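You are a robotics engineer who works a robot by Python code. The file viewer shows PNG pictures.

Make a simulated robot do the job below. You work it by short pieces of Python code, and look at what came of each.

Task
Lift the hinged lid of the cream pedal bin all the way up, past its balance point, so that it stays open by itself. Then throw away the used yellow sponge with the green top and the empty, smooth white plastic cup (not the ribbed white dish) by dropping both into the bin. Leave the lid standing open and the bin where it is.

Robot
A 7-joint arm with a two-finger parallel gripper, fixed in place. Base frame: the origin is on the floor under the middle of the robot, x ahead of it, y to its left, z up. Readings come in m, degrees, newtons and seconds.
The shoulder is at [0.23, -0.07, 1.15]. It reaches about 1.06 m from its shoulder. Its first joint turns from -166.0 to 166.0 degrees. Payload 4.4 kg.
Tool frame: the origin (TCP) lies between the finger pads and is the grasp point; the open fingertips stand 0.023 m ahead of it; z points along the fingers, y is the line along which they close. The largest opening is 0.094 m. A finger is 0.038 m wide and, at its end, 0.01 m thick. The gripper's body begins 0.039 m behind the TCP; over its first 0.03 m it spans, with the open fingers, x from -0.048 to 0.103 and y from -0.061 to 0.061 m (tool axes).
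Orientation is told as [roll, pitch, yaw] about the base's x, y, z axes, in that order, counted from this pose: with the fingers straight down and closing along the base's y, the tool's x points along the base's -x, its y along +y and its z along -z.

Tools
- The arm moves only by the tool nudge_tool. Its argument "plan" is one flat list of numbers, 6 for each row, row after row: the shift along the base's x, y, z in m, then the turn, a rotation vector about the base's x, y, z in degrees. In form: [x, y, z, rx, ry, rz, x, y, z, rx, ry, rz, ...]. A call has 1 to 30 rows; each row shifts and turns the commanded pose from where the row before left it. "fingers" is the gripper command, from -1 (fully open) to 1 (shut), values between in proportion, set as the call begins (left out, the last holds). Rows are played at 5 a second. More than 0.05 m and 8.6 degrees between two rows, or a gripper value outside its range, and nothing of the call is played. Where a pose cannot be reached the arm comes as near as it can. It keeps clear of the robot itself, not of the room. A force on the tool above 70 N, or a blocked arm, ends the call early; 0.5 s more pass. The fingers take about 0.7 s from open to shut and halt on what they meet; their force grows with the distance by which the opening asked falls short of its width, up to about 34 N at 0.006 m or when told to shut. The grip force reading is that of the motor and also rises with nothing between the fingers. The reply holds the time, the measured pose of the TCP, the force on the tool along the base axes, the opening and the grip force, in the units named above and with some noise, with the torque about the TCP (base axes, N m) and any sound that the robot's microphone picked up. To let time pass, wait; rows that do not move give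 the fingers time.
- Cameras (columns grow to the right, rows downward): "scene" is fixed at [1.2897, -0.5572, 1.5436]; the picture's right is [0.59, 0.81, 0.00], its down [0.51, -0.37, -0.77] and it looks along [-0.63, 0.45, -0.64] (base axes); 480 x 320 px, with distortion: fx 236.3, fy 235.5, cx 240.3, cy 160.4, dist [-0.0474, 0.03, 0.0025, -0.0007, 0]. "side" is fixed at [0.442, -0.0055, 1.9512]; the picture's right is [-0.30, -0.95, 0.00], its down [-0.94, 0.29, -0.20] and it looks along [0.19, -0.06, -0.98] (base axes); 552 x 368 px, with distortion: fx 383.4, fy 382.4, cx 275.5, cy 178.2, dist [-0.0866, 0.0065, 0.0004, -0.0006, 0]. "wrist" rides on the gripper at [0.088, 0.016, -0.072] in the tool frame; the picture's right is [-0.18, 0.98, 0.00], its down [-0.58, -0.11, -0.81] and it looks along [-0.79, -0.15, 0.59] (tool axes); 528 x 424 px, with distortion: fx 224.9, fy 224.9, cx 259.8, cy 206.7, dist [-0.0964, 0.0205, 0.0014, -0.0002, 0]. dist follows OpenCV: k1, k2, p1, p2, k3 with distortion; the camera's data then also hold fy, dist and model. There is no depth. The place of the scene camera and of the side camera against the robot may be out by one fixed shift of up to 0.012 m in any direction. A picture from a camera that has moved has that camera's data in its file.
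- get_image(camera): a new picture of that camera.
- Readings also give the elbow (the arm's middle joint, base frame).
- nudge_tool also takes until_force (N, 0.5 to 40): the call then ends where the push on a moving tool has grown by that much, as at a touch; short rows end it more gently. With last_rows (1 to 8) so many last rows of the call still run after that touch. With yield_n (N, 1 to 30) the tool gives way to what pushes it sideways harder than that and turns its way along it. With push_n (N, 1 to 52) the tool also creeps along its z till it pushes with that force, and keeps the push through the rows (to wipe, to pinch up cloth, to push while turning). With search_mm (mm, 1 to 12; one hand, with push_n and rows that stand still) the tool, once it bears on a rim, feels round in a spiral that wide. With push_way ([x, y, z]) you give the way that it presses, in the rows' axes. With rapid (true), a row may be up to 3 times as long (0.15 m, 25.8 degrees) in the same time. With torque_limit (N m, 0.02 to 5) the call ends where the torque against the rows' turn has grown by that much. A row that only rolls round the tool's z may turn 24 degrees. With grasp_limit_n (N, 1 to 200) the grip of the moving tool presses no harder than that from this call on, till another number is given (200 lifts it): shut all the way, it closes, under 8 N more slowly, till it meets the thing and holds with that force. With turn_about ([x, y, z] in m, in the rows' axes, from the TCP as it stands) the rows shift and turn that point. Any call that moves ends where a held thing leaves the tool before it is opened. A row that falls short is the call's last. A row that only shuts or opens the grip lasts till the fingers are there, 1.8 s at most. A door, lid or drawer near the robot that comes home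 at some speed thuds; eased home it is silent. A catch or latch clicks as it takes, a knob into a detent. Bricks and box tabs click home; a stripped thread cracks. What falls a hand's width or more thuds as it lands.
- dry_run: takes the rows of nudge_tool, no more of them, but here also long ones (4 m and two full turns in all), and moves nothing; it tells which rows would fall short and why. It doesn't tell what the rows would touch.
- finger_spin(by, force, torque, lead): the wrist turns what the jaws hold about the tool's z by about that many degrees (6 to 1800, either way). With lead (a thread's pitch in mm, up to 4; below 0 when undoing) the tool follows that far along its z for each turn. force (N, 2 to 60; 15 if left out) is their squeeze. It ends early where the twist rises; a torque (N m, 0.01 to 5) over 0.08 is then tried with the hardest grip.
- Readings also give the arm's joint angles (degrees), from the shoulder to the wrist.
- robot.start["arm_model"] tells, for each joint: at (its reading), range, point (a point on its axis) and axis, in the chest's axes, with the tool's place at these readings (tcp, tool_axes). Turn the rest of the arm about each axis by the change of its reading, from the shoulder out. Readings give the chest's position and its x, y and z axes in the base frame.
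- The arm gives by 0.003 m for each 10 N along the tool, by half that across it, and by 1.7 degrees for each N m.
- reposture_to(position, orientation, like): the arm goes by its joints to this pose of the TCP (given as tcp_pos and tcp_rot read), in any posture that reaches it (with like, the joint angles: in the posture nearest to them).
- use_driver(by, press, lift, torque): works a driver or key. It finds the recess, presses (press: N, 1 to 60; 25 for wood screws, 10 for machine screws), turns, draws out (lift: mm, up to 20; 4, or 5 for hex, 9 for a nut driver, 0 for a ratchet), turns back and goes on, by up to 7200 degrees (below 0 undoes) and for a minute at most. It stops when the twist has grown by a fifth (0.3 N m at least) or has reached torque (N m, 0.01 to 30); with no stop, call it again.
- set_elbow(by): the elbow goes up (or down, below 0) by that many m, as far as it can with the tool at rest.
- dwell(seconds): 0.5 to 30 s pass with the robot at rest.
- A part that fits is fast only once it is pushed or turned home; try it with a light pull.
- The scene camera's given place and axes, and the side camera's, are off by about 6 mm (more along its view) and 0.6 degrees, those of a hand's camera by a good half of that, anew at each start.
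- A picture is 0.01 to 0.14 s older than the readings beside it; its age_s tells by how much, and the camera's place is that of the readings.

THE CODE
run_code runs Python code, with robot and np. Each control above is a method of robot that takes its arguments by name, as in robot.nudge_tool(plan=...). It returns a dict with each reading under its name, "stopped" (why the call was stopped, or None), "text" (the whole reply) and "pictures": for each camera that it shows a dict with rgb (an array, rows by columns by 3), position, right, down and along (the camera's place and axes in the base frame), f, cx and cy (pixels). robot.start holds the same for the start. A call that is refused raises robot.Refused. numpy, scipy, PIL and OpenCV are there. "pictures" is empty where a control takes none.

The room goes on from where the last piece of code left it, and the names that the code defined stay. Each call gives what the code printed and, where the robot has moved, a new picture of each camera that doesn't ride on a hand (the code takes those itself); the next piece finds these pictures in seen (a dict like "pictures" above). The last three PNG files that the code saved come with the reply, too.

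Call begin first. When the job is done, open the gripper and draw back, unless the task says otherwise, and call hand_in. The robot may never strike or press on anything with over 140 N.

Request:
begin()

```text
The code runs in /workdir/runs/start0.
time: 0.0
tcp_pos: [0.4223, 0.3652, 1.2667]
tcp_rot: [0.1, 0.2, 0.0]
force: [-0.3, -0.4, -0.8]
wrist_torque: [0.0, 0.03, 0.04]
width: 0.094
grip_force: 0.0
joint angles: [-66.0, 6.5, 0.3, 112.6, 0.0, 60.9, 66.4]
elbow: [0.269, 0.0185, 1.6088]
chest position: [0.2313, -0.0005, 1.149]
chest axes: [[1.0, -0.0002, -0.001], [0.0002, 1.0, -0.0003], [0.001, 0.0003, 1.0]]
at 0 s; pictures: scene, side
```

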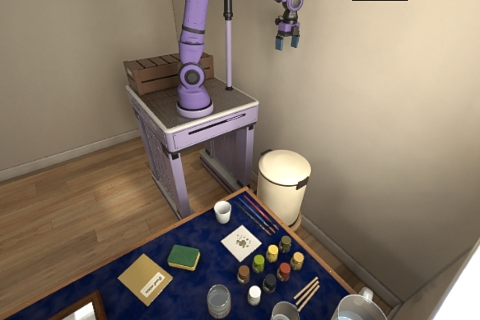

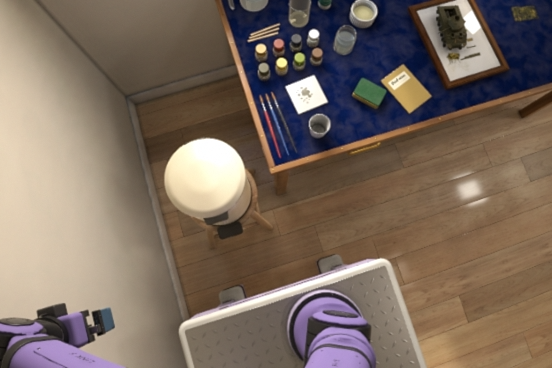

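```python
from PIL import Image
import cv2, json
print(robot.start.keys())
print(robot.start['arm_model'])
print(robot.start['text'])
def up(p,name,s=3,box=None):
    im=Image.fromarray(p['rgb'].astype(np.uint8))
    if box: im=im.crop(box)
    im.resize((int(im.width*s),int(im.height*s)),Image.BICUBIC).save(name)
P=robot.start['pictures']
for k in P: print(k,{a:b for a,b in P[k].items() if a!='rgb'})
up(P['scene'],'a.png'); up(P['side'],'b.png')
w=robot.get_image(camera='wrist'); print({a:b for a,b in w.items() if a!='pictures'})
up(w['pictures']['wrist'],'c.png',2)
print({a:b for a,b in w['pictures']['wrist'].items() if a!='rgb'})
```

```text
dict_keys(['stopped', 'text', 'time', 'tcp_pos', 'tcp_rot', 'force', 'wrist_torque', 'width', 'grip_force', 'joint angles', 'elbow', 'chest position', 'chest axes', 'pictures', 'arm_model'])
{'at': [-66.04, 6.47, 0.29, 112.63, -0.04, 60.9, 66.36], 'range': [[-164.0, 164.0], [-84.0, 118.0], [-147.0, 147.0], [2.0, 147.0], [-164.0, 164.0], [-115.0, 115.0], [-172.0, 172.0]], 'point': [[-0.0009, -0.0703, -0.1595], [-0.0011, -0.0703, 0.0005], [0.0052, -0.056, 0.1395], [0.0365, 0.0156, 0.4593], [0.0911, 0.1402, 0.4316], [0.1898, 0.3654, 0.295], [0.1899, 0.3654, 0.225]], 'axis': [[0.001, 0.0003, -1.0], [-0.9139, 0.406, -0.0008], [0.0448, 0.1027, 0.9937], [-0.9159, 0.4015, -0.0002], [0.351, 0.8005, -0.4857], [-0.916, 0.4012, -0.0008], [0.001, 0.0003, -1.0]], 'slides': [False, False, False, False, False, False, False], 'tcp': [0.19, 0.3654, 0.118], 'tool_axes': [[-1.0, 0.0002, -0.001], [0.0002, 1.0, 0.0003], [0.001, 0.0003, -1.0]]}
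time: 0.0
tcp_pos: [0.4223, 0.3652, 1.2667]
tcp_rot: [0.1, 0.2, 0.0]
force: [-0.3, -0.4, -0.8]
wrist_torque: [0.0, 0.03, 0.04]
width: 0.094
grip_force: 0.0
joint angles: [-66.0, 6.5, 0.3, 112.6, 0.0, 60.9, 66.4]
elbow: [0.269, 0.0185, 1.6088]
chest position: [0.2313, -0.0005, 1.149]
chest axes: [[1.0, -0.0002, -0.001], [0.0002, 1.0, -0.0003], [0.001, 0.0003, 1.0]]
scene {'position': array([ 1.2897, -0.5572,  1.5436]), 'right': array([0.5865, 0.8099, 0.    ]), 'down': array([ 0.5146, -0.3727, -0.7722]), 'along': array([-0.6254,  0.4529, -0.6354]), 'f': 236.3, 'cx': 240.3, 'cy': 160.4, 'fy': 235.5, 'dist': array([-0.0474,  0.03  ,  0.0025, -0.0007,  0.    ]), 'model': 'radial', 'age_s': 0.099}
wrist {'position': array([0.3348, 0.382 , 1.3387]), 'right': array([1.856e-01, 9.826e-01, 9.000e-04]), 'down': array([ 0.582 , -0.1106,  0.8056]), 'along': array([ 0.7917, -0.149 , -0.5924]), 'f': 224.9, 'cx': 259.8, 'cy': 206.7, 'fy': 224.9, 'dist': array([-0.0964,  0.0205,  0.0014, -0.0002,  0.    ]), 'model': 'radial', 'age_s': 0.028}
side {'position': array([ 0.442 , -0.0055,  1.9512]), 'right': array([-0.2993, -0.9542,  0.    ]), 'down': array([-0.9352,  0.2934, -0.1981]), 'along': array([ 0.189 , -0.0593, -0.9802]), 'f': 383.4, 'cx': 275.5, 'cy': 178.2, 'fy': 382.4, 'dist': array([-0.0866,  0.0065,  0.0004, -0.0006,  0.    ]), 'model': 'radial', 'age_s': 0.094}
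{'stopped': None, 'text': 'taken', 'taken': ''}
{'position': array([0.3348, 0.382 , 1.3387]), 'right': array([1.856e-01, 9.826e-01, 9.000e-04]), 'down': array([ 0.582 , -0.1106,  0.8056]), 'along': array([ 0.7917, -0.149 , -0.5924]), 'f': 224.9, 'cx': 259.8, 'cy': 206.7, 'fy': 224.9, 'dist': array([-0.0964,  0.0205,  0.0014, -0.0002,  0.    ]), 'model': 'radial', 'age_s': 0.028}
at 0 s; pictures: a.png, b.png, c.png
```

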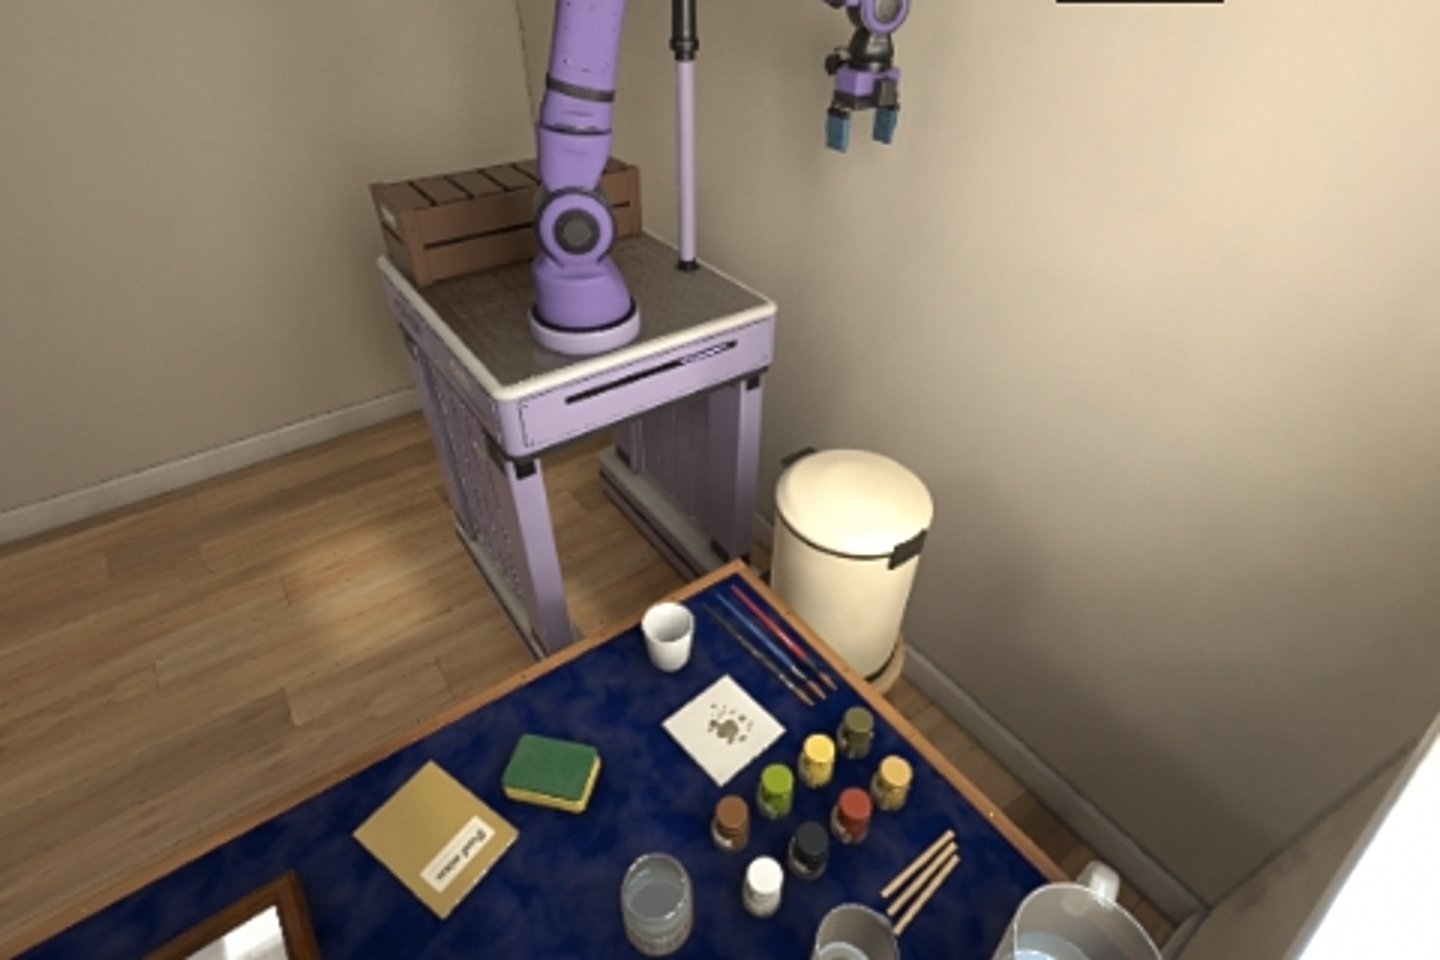

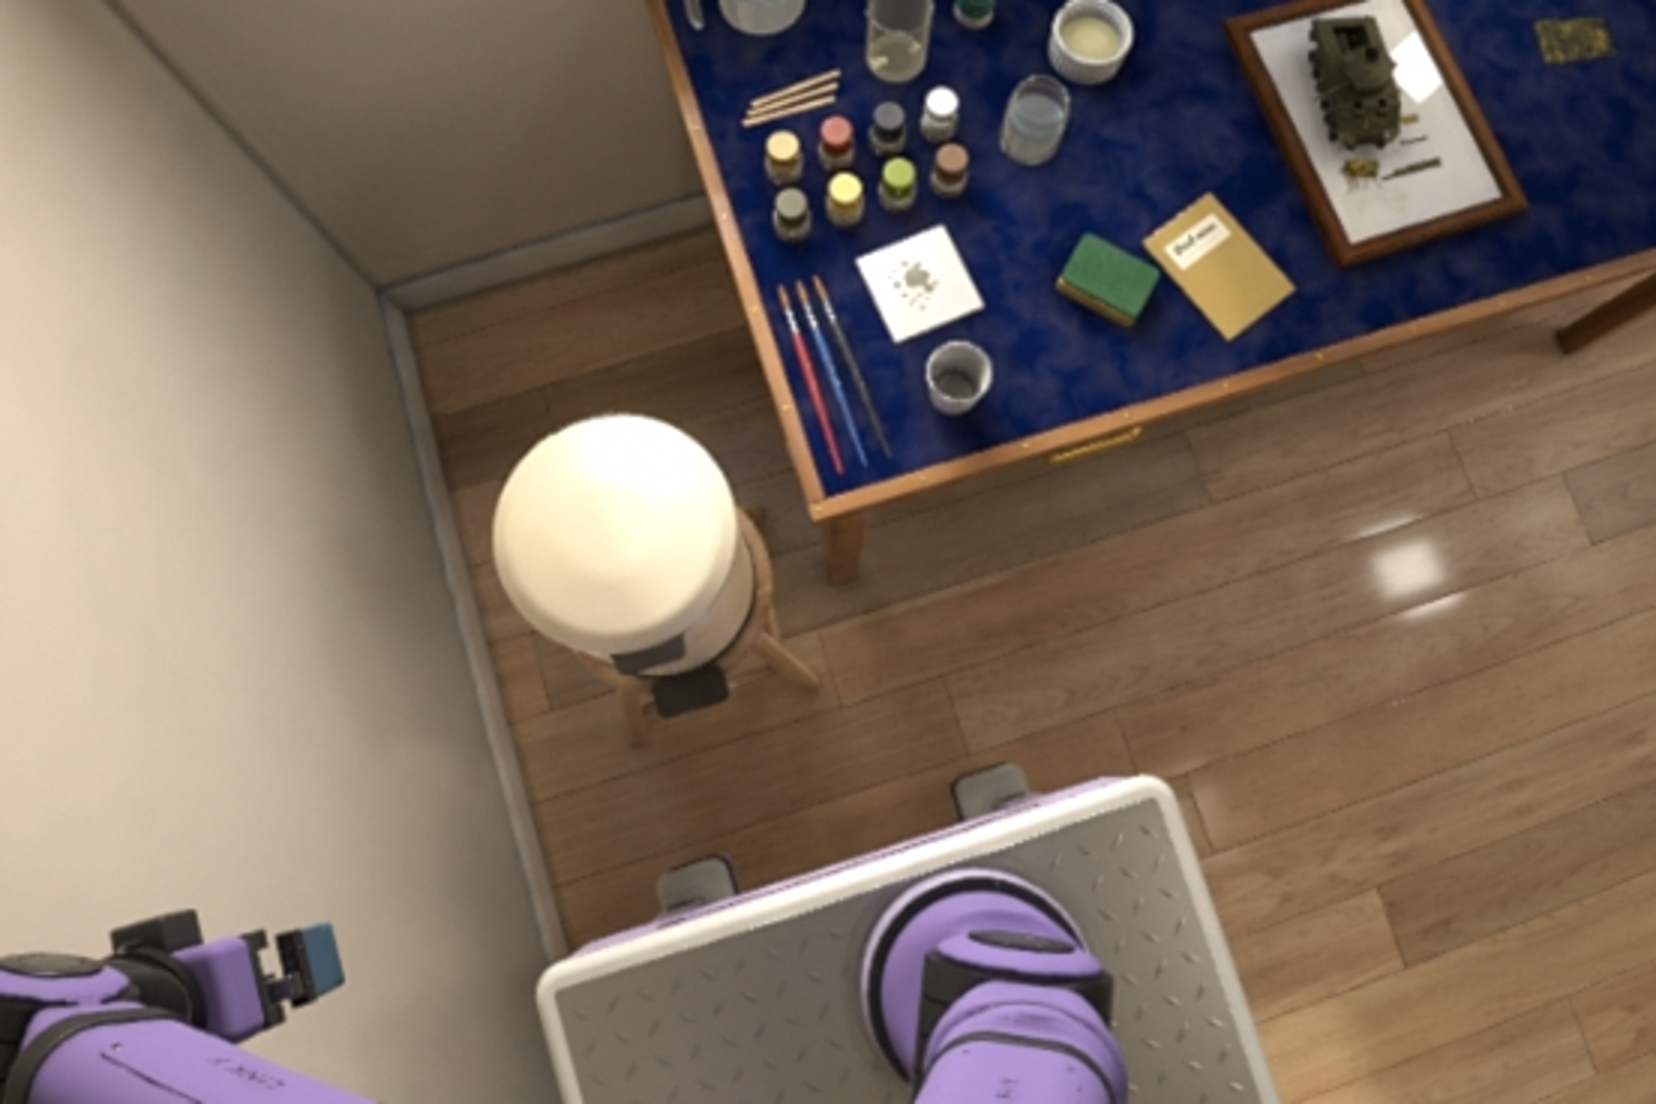

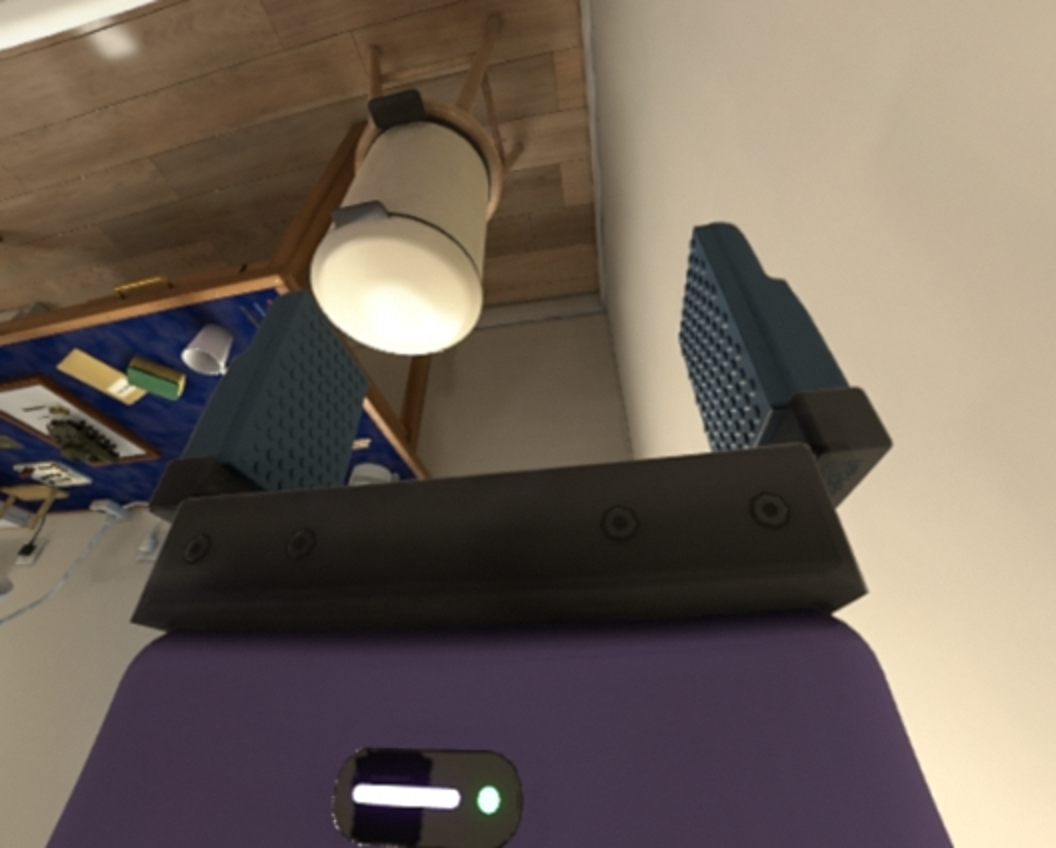

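```python
from scipy.spatial.transform import Rotation as Rot
def Kof(p): return np.array([[p['f'],0,p['cx']],[0,p['fy'],p['cy']],[0,0,1.]])
def Rof(p): return np.array([p['right'],p['down'],p['along']])
def ray(p,uv):
    x=cv2.undistortPointsIter(np.array([[uv]],float),Kof(p),np.array(p['dist'],float),None,None,(3,100,1e-10))[0,0]
    d=Rof(p).T@np.array([x[0],x[1],1.]); return np.array(p['position']),d/np.linalg.norm(d)
def proj(p,X):
    X=np.atleast_2d(X); c=(X-p['position'])@Rof(p).T
    return cv2.projectPoints(c,np.zeros(3),np.zeros(3),Kof(p),np.array(p['dist'],float))[0][:,0]
def tri(*obs):
    A=np.zeros((3,3));b=np.zeros(3);rs=[ray(p,uv) for p,uv in obs]
    for o,d in rs:
        M=np.eye(3)-np.outer(d,d);A+=M;b+=M@o
    X=np.linalg.solve(A,b)
    return X.round(4),[round(float(np.linalg.norm(np.cross(X-o,d))),4) for o,d in rs]
def onz(p,uv,z):
    o,d=ray(p,uv); return (o+d*(z-o[2])/d[2]).round(4)
def px(u,v,s,box=(0,0)): return ((u+.5)/s-.5+box[0],(v+.5)/s-.5+box[1])
S0,D0,W0=P['scene'],P['side'],w['pictures']['wrist']
print('tab',tri((S0,px(797,455,3)),(D0,px(648,660,3)),(W0,px(358,210,2))))
print('table corner',tri((S0,px(740,560,3)),(D0,px(815,520,3)),(W0,px(281,277,2))))
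print('cup top',tri((S0,px(668,622,3)),(D0,px(959,372,3)),(W0,px(202,360,2))))
print('sponge top',tri((S0,px(551,766,3)),(D0,px(1110,276,3))))
print('lid centre',tri((S0,px(855,495,3)),(D0,px(615,530,3)),(W0,px(398,290,2))))
print('pedal',tri((D0,px(690,692,3)),(W0,px(396,108,2))))
print('tcp',proj(S0,robot.start['tcp_pos'])*3,proj(D0,robot.start['tcp_pos'])*3)
up(S0,'a.png',10,(240,135,330,240)); up(D0,'b.png',9,(150,125,285,255)); up(W0,'c.png',8,(140,30,270,190))
```

```text
tab (array([0.5853, 0.1261, 0.8052]), [0.0109, 0.0127, 0.0033])
table corner (array([ 0.6868, -0.0753,  0.7512]), [0.0086, 0.0083, 0.0024])
cup top (array([ 0.774 , -0.2621,  0.8218]), [0.0062, 0.0121, 0.0067])
sponge top (array([ 0.8476, -0.4655,  0.7875]), [0.0084, 0.0084])
lid centre (array([0.7208, 0.1263, 0.8051]), [0.0067, 0.0128, 0.0076])
pedal (array([0.5742, 0.1285, 0.4924]), [0.0091, 0.0091])
tcp [[867.30912906 128.51723699]] [[229.22096701 984.64617371]]
at 0 s; pictures: a.png, b.png, c.png
```

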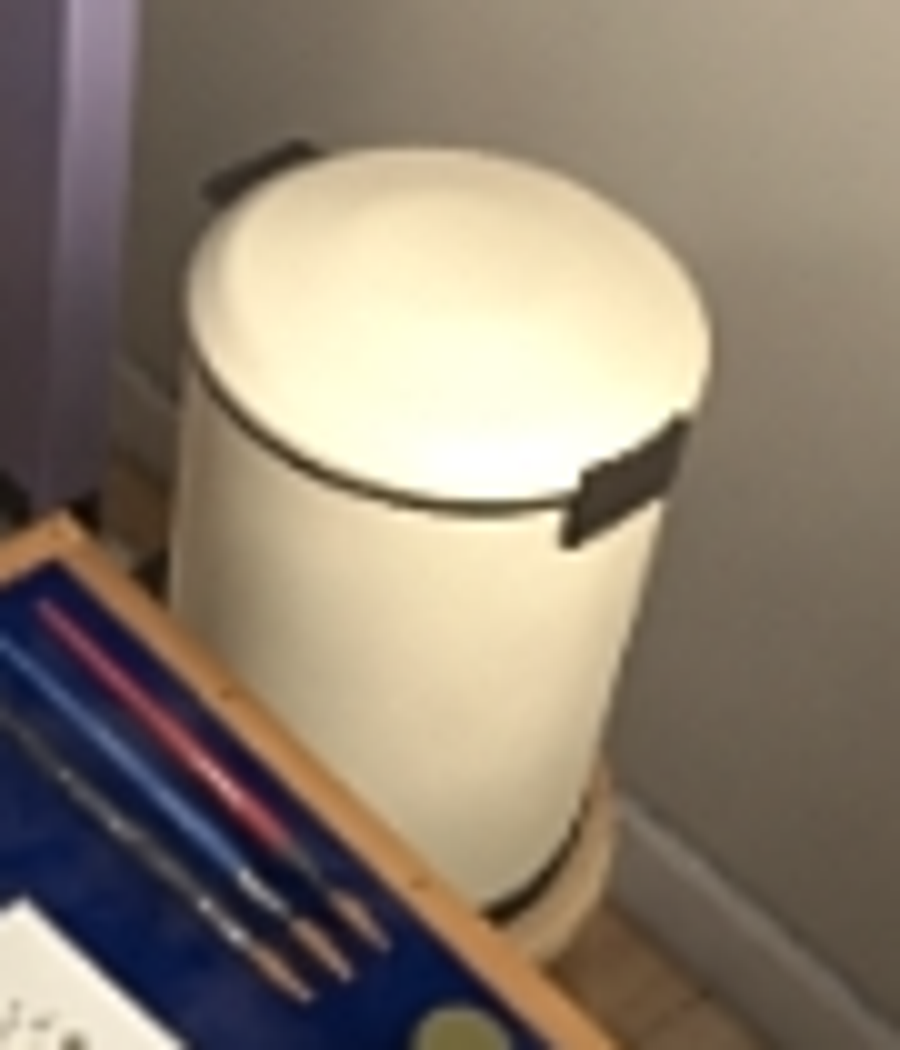

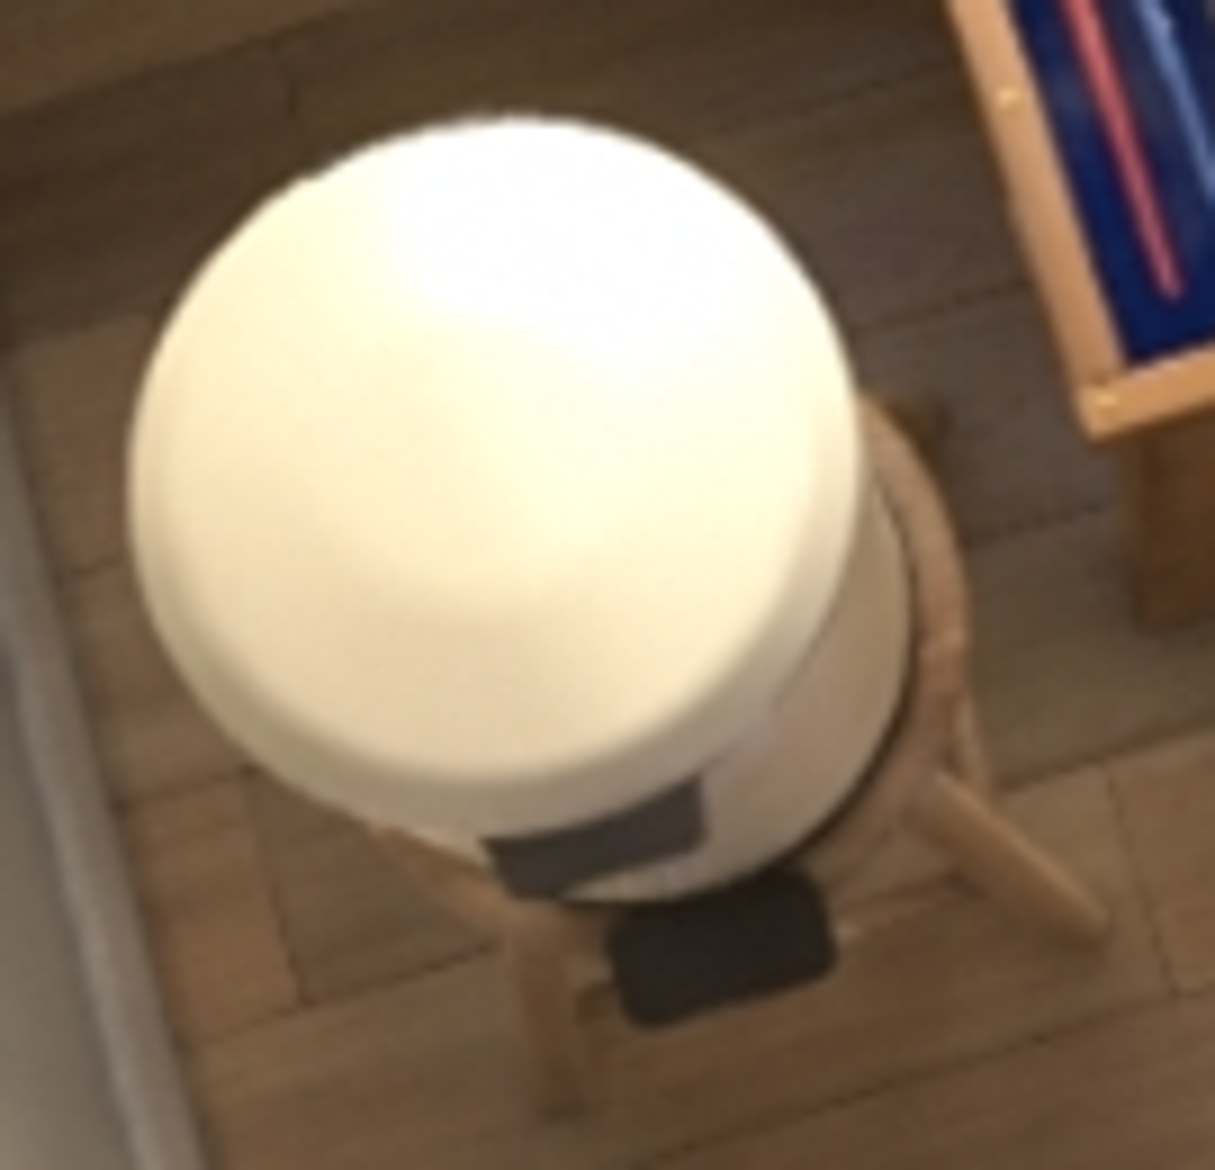

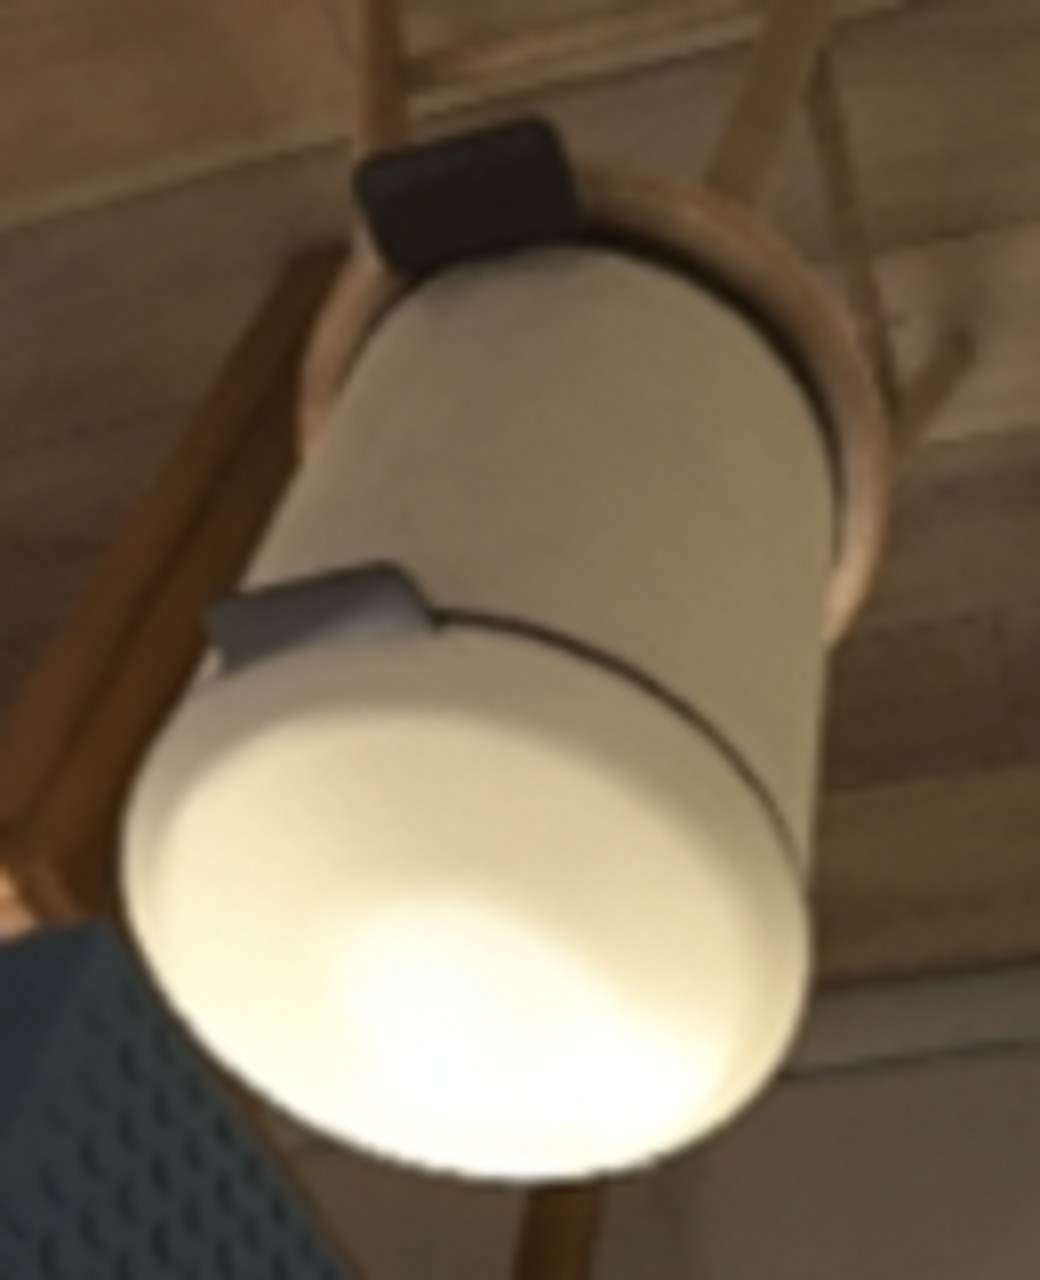

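```python
print('room corner',onz(D0,px(410,315,3),0),'wall',onz(D0,px(565,950,3),0))
print('stand L',tri((S0,px(776,303,3)),(D0,px(540,975,3))),'stand R',tri((S0,px(502,392,3)),(D0,px(1165,778,3))))
R0=np.diag([-1.,1,-1])
def Rt(rpy): return Rot.from_euler('xyz',rpy,degrees=True).as_matrix()@R0
def rpyof(R): return Rot.from_matrix(R@R0.T).as_euler('xyz',degrees=True)
last=robot.start
def show(r):
    print({k:(np.round(r[k],4).tolist() if k!='stopped' else r[k]) for k in ['stopped','time','tcp_pos','tcp_rot','force','wrist_torque','width','grip_force','joint angles','elbow'] if k in r})
    for l in r['text'].split('\n'):
        if not l.startswith(('time','tcp_','force:','wrist_t','width','grip_f','joint a','elbow','chest')): print('  >',l)
def rows_to(p0,Ra,p1,Rb,step=0.03,astep=6):
    dp=np.array(p1)-np.array(p0); rv=Rot.from_matrix(Rb@Ra.T).as_rotvec(degrees=True)
    n=max(1,int(np.ceil(max(np.linalg.norm(dp)/step,np.linalg.norm(rv)/astep))))
    return [list(dp/n)+list(rv/n)]*n
def nudge(rows,quiet=False,**kw):
    global last
    r=robot.nudge_tool(plan=[float(x) for row in rows for x in row],**kw); last=r
    if not quiet or r['stopped']: show(r)
    return r
def move(p,R=None,step=0.03,astep=6,quiet=False,**kw):
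    Ra=Rt(last['tcp_rot']); R=Ra if R is None else (Rt(R) if np.shape(R)==(3,) else R)
    rows=rows_to(last['tcp_pos'],Ra,p,R,step,astep)
    for i in range(0,len(rows),30):
        r=nudge(rows[i:i+30],quiet=quiet or i+30<len(rows),**kw)
        if r['stopped']: break
    return r
def dry(wps):
    p,Ra=np.array(last['tcp_pos']),Rt(last['tcp_rot']);rows=[]
    for q,R in wps:
        R=Rt(R) if np.shape(R)==(3,) else R
        rows+=list(np.array(q)-p)+list(Rot.from_matrix(R@Ra.T).as_rotvec(degrees=True));p,Ra=np.array(q),R
    r=robot.dry_run(plan=[float(x) for x in rows]);print(r['text']);return r
def cam(c='wrist'): return robot.get_image(camera=c)['pictures'][c]
dry([([0.58,0.20,1.10],[0,0,0])])
move([0.58,0.24,1.05],[0,0,0])
W1=cam(); up(W1,'a.png',2)
move([0.58,0.127,0.97],[0,0,0])
W2=cam(); up(W2,'b.png',2)
```

```text
room corner [ 1.4404  0.4811 -0.    ] wall [0.285  0.4938 0.    ]
stand L (array([0.3434, 0.2661, 0.9587]), [0.0093, 0.0093]) stand R (array([ 0.3427, -0.2824,  0.9599]), [0.0059, 0.0059])
every row is in reach
{'stopped': None, 'time': 3.1, 'tcp_pos': [0.5798, 0.2408, 1.0513], 'tcp_rot': [0.1, 0.2, 0.0], 'force': [0.6, 0.3, -1.2], 'wrist_torque': [0.03, 0.02, -0.01], 'width': 0.094, 'grip_force': 0.1, 'joint angles': [-45.7, 22.9, -4.7, 126.5, 3.6, 30.7, 38.3], 'elbow': [0.3855, 0.0844, 1.5618]}
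  > joints allow a turn about the tool's z of: [170.0, -280.0]
{'stopped': None, 'time': 4.6, 'tcp_pos': [0.5781, 0.1272, 0.967], 'tcp_rot': [-0.3, -0.2, 0.0], 'force': [0.1, 0.8, 0.5], 'wrist_torque': [0.02, -0.03, 0.03], 'width': 0.094, 'grip_force': 0.0, 'joint angles': [-32.0, 28.9, -2.6, 137.6, 3.8, 13.4, 26.1], 'elbow': [0.4527, 0.0665, 1.5383]}
  > joints allow a turn about the tool's z of: [210.0, -270.0]
at 5 s; pictures: scene, side, a.png, b.png
```

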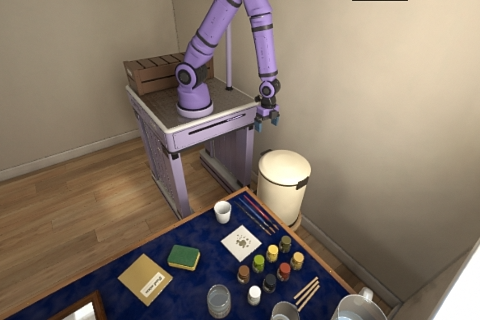

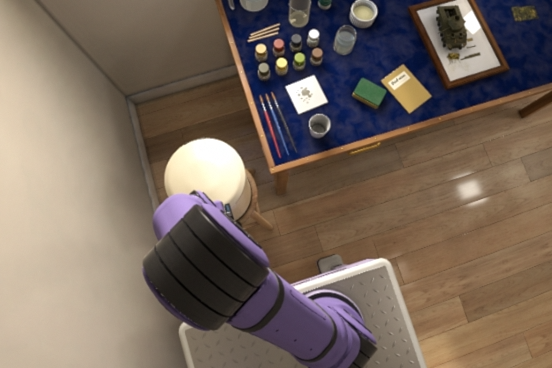

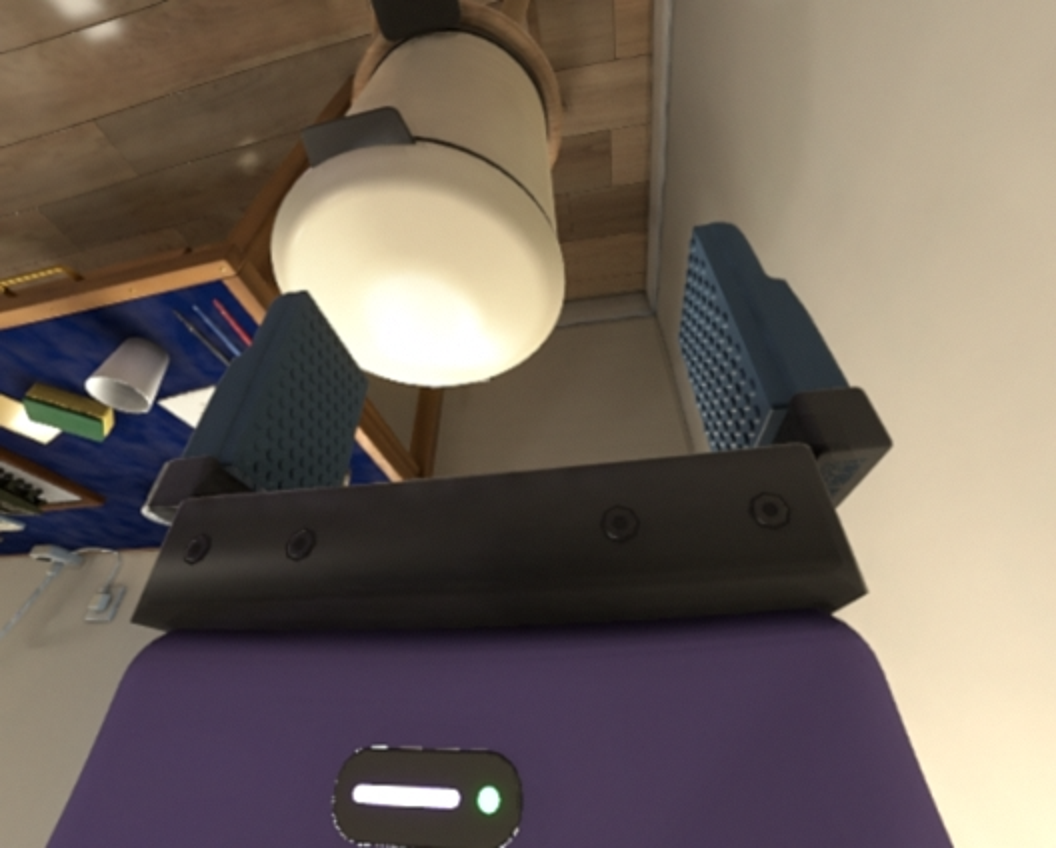

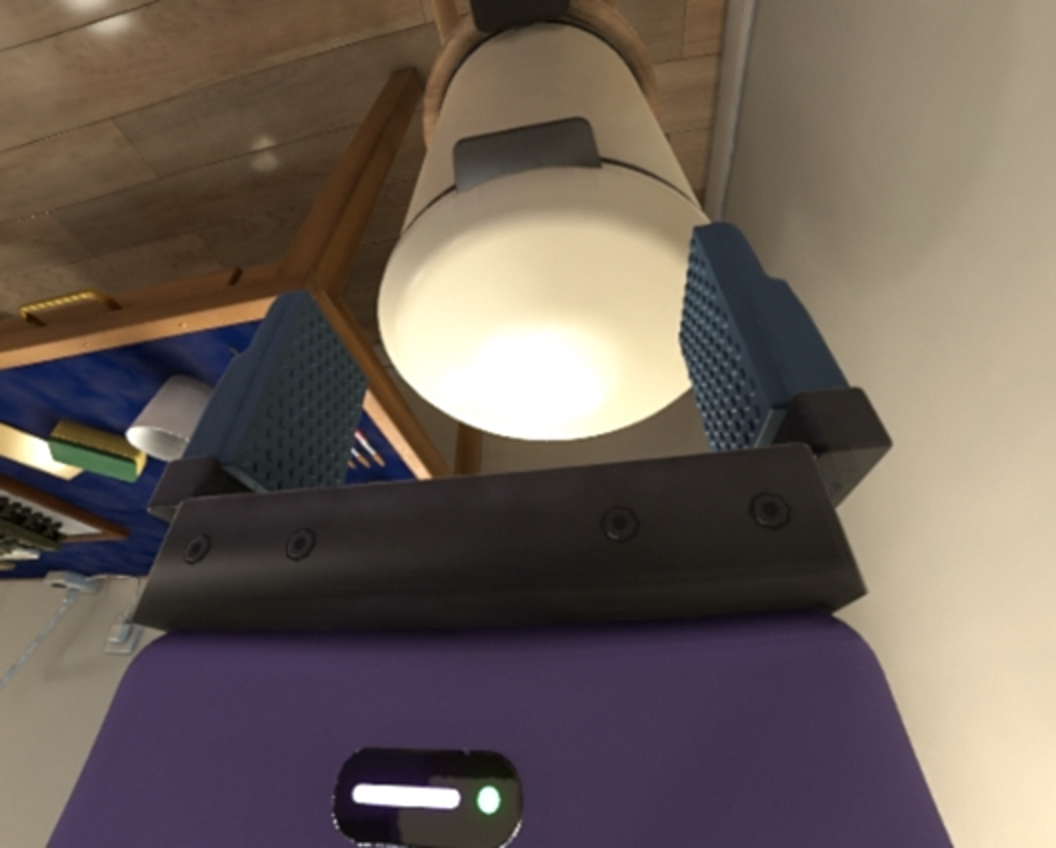

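```python
move([0.60,0.05,0.97],[0,0,90])
W3=cam(); up(W3,'a.png',2)
move([0.80,0.03,0.98],[0,0,90])
W4=cam(); up(W4,'b.png',2)
up(W2,'c.png',8,(210,45,330,115))
```

```text
{'stopped': None, 'time': 8.2, 'tcp_pos': [0.6023, 0.0511, 0.9713], 'tcp_rot': [0.1, -0.3, 90.0], 'force': [0.8, 0.3, 0.5], 'wrist_torque': [-0.04, 0.01, -0.01], 'width': 0.094, 'grip_force': 0.1, 'joint angles': [-1.6, 29.1, 18.6, 138.9, -33.9, 15.8, -39.2], 'elbow': [0.4918, -0.0497, 1.5361]}
  > joints allow a turn about the tool's z of: [310.0, -170.0]
{'stopped': None, 'time': 10.1, 'tcp_pos': [0.8016, 0.0275, 0.9795], 'tcp_rot': [0.0, 0.1, 89.9], 'force': [0.2, -0.5, 0.5], 'wrist_torque': [0.01, -0.02, 0.03], 'width': 0.094, 'grip_force': 0.0, 'joint angles': [9.6, 41.5, 25.3, 109.6, -29.4, 35.4, -55.3], 'elbow': [0.5651, -0.1072, 1.4736]}
  > joints allow a turn about the tool's z of: [310.0, -140.0]
at 10 s; pictures: scene, side, a.png, b.png, c.png
```

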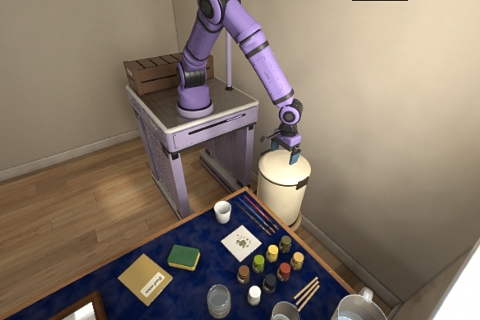

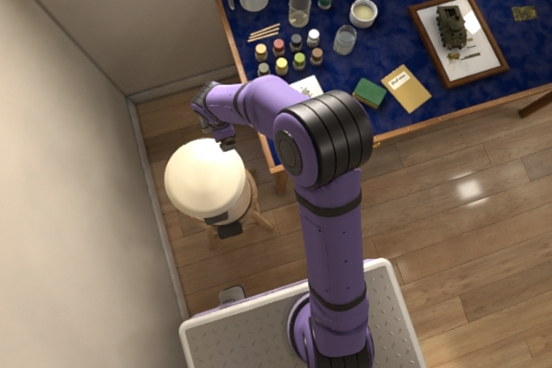

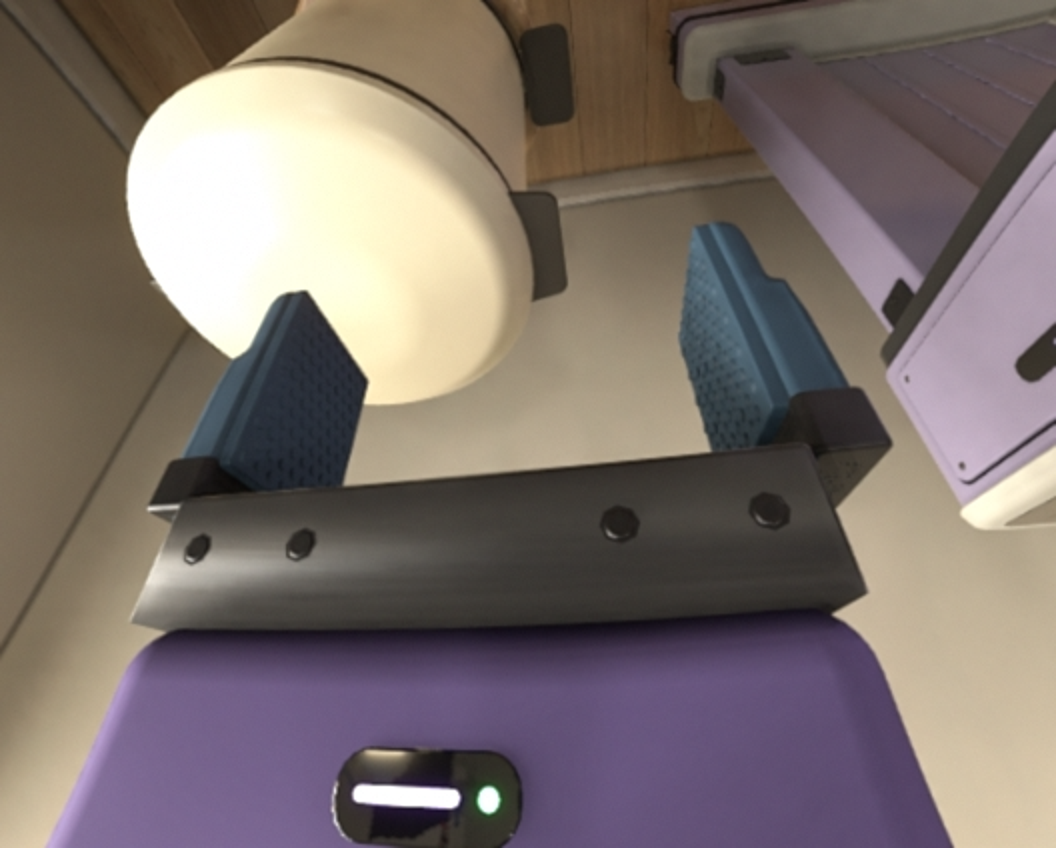

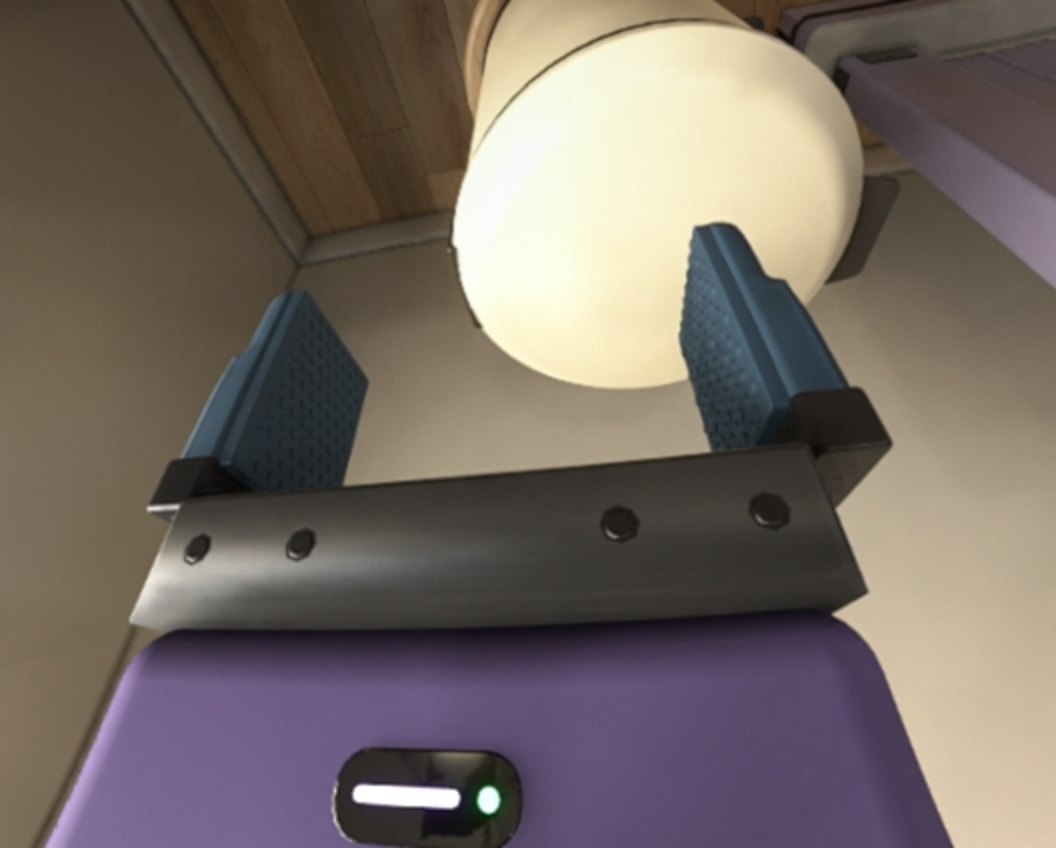

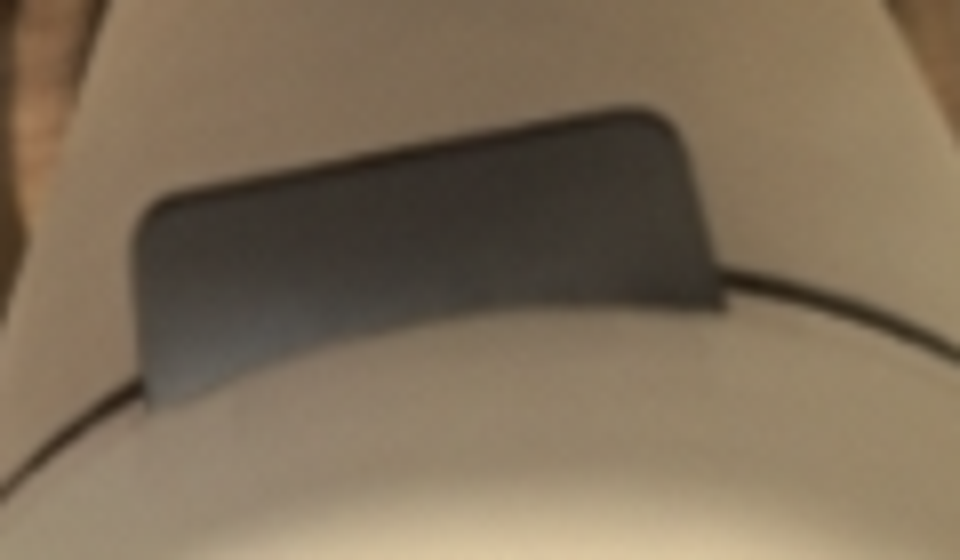

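```python
move([0.95,0.05,1.0],[0,0,90])
W5=cam(); up(W5,'a.png',3)
up(W3,'b.png',10,(235,80,305,165))
up(W1,'c.png',10,(140,40,230,100))
```

```text
{'stopped': None, 'time': 11.7, 'tcp_pos': [0.948, 0.053, 1.0029], 'tcp_rot': [0.0, 0.1, 90.0], 'force': [-0.7, -0.1, 0.1], 'wrist_torque': [-0.02, 0.02, -0.02], 'width': 0.094, 'grip_force': 0.0, 'joint angles': [6.1, 53.1, 26.8, 80.3, -27.0, 53.0, -62.2], 'elbow': [0.6254, -0.096, 1.399]}
  > joints allow a turn about the tool's z of: [290.0, -130.0]
at 12 s; pictures: scene, side, a.png, b.png, c.png
```

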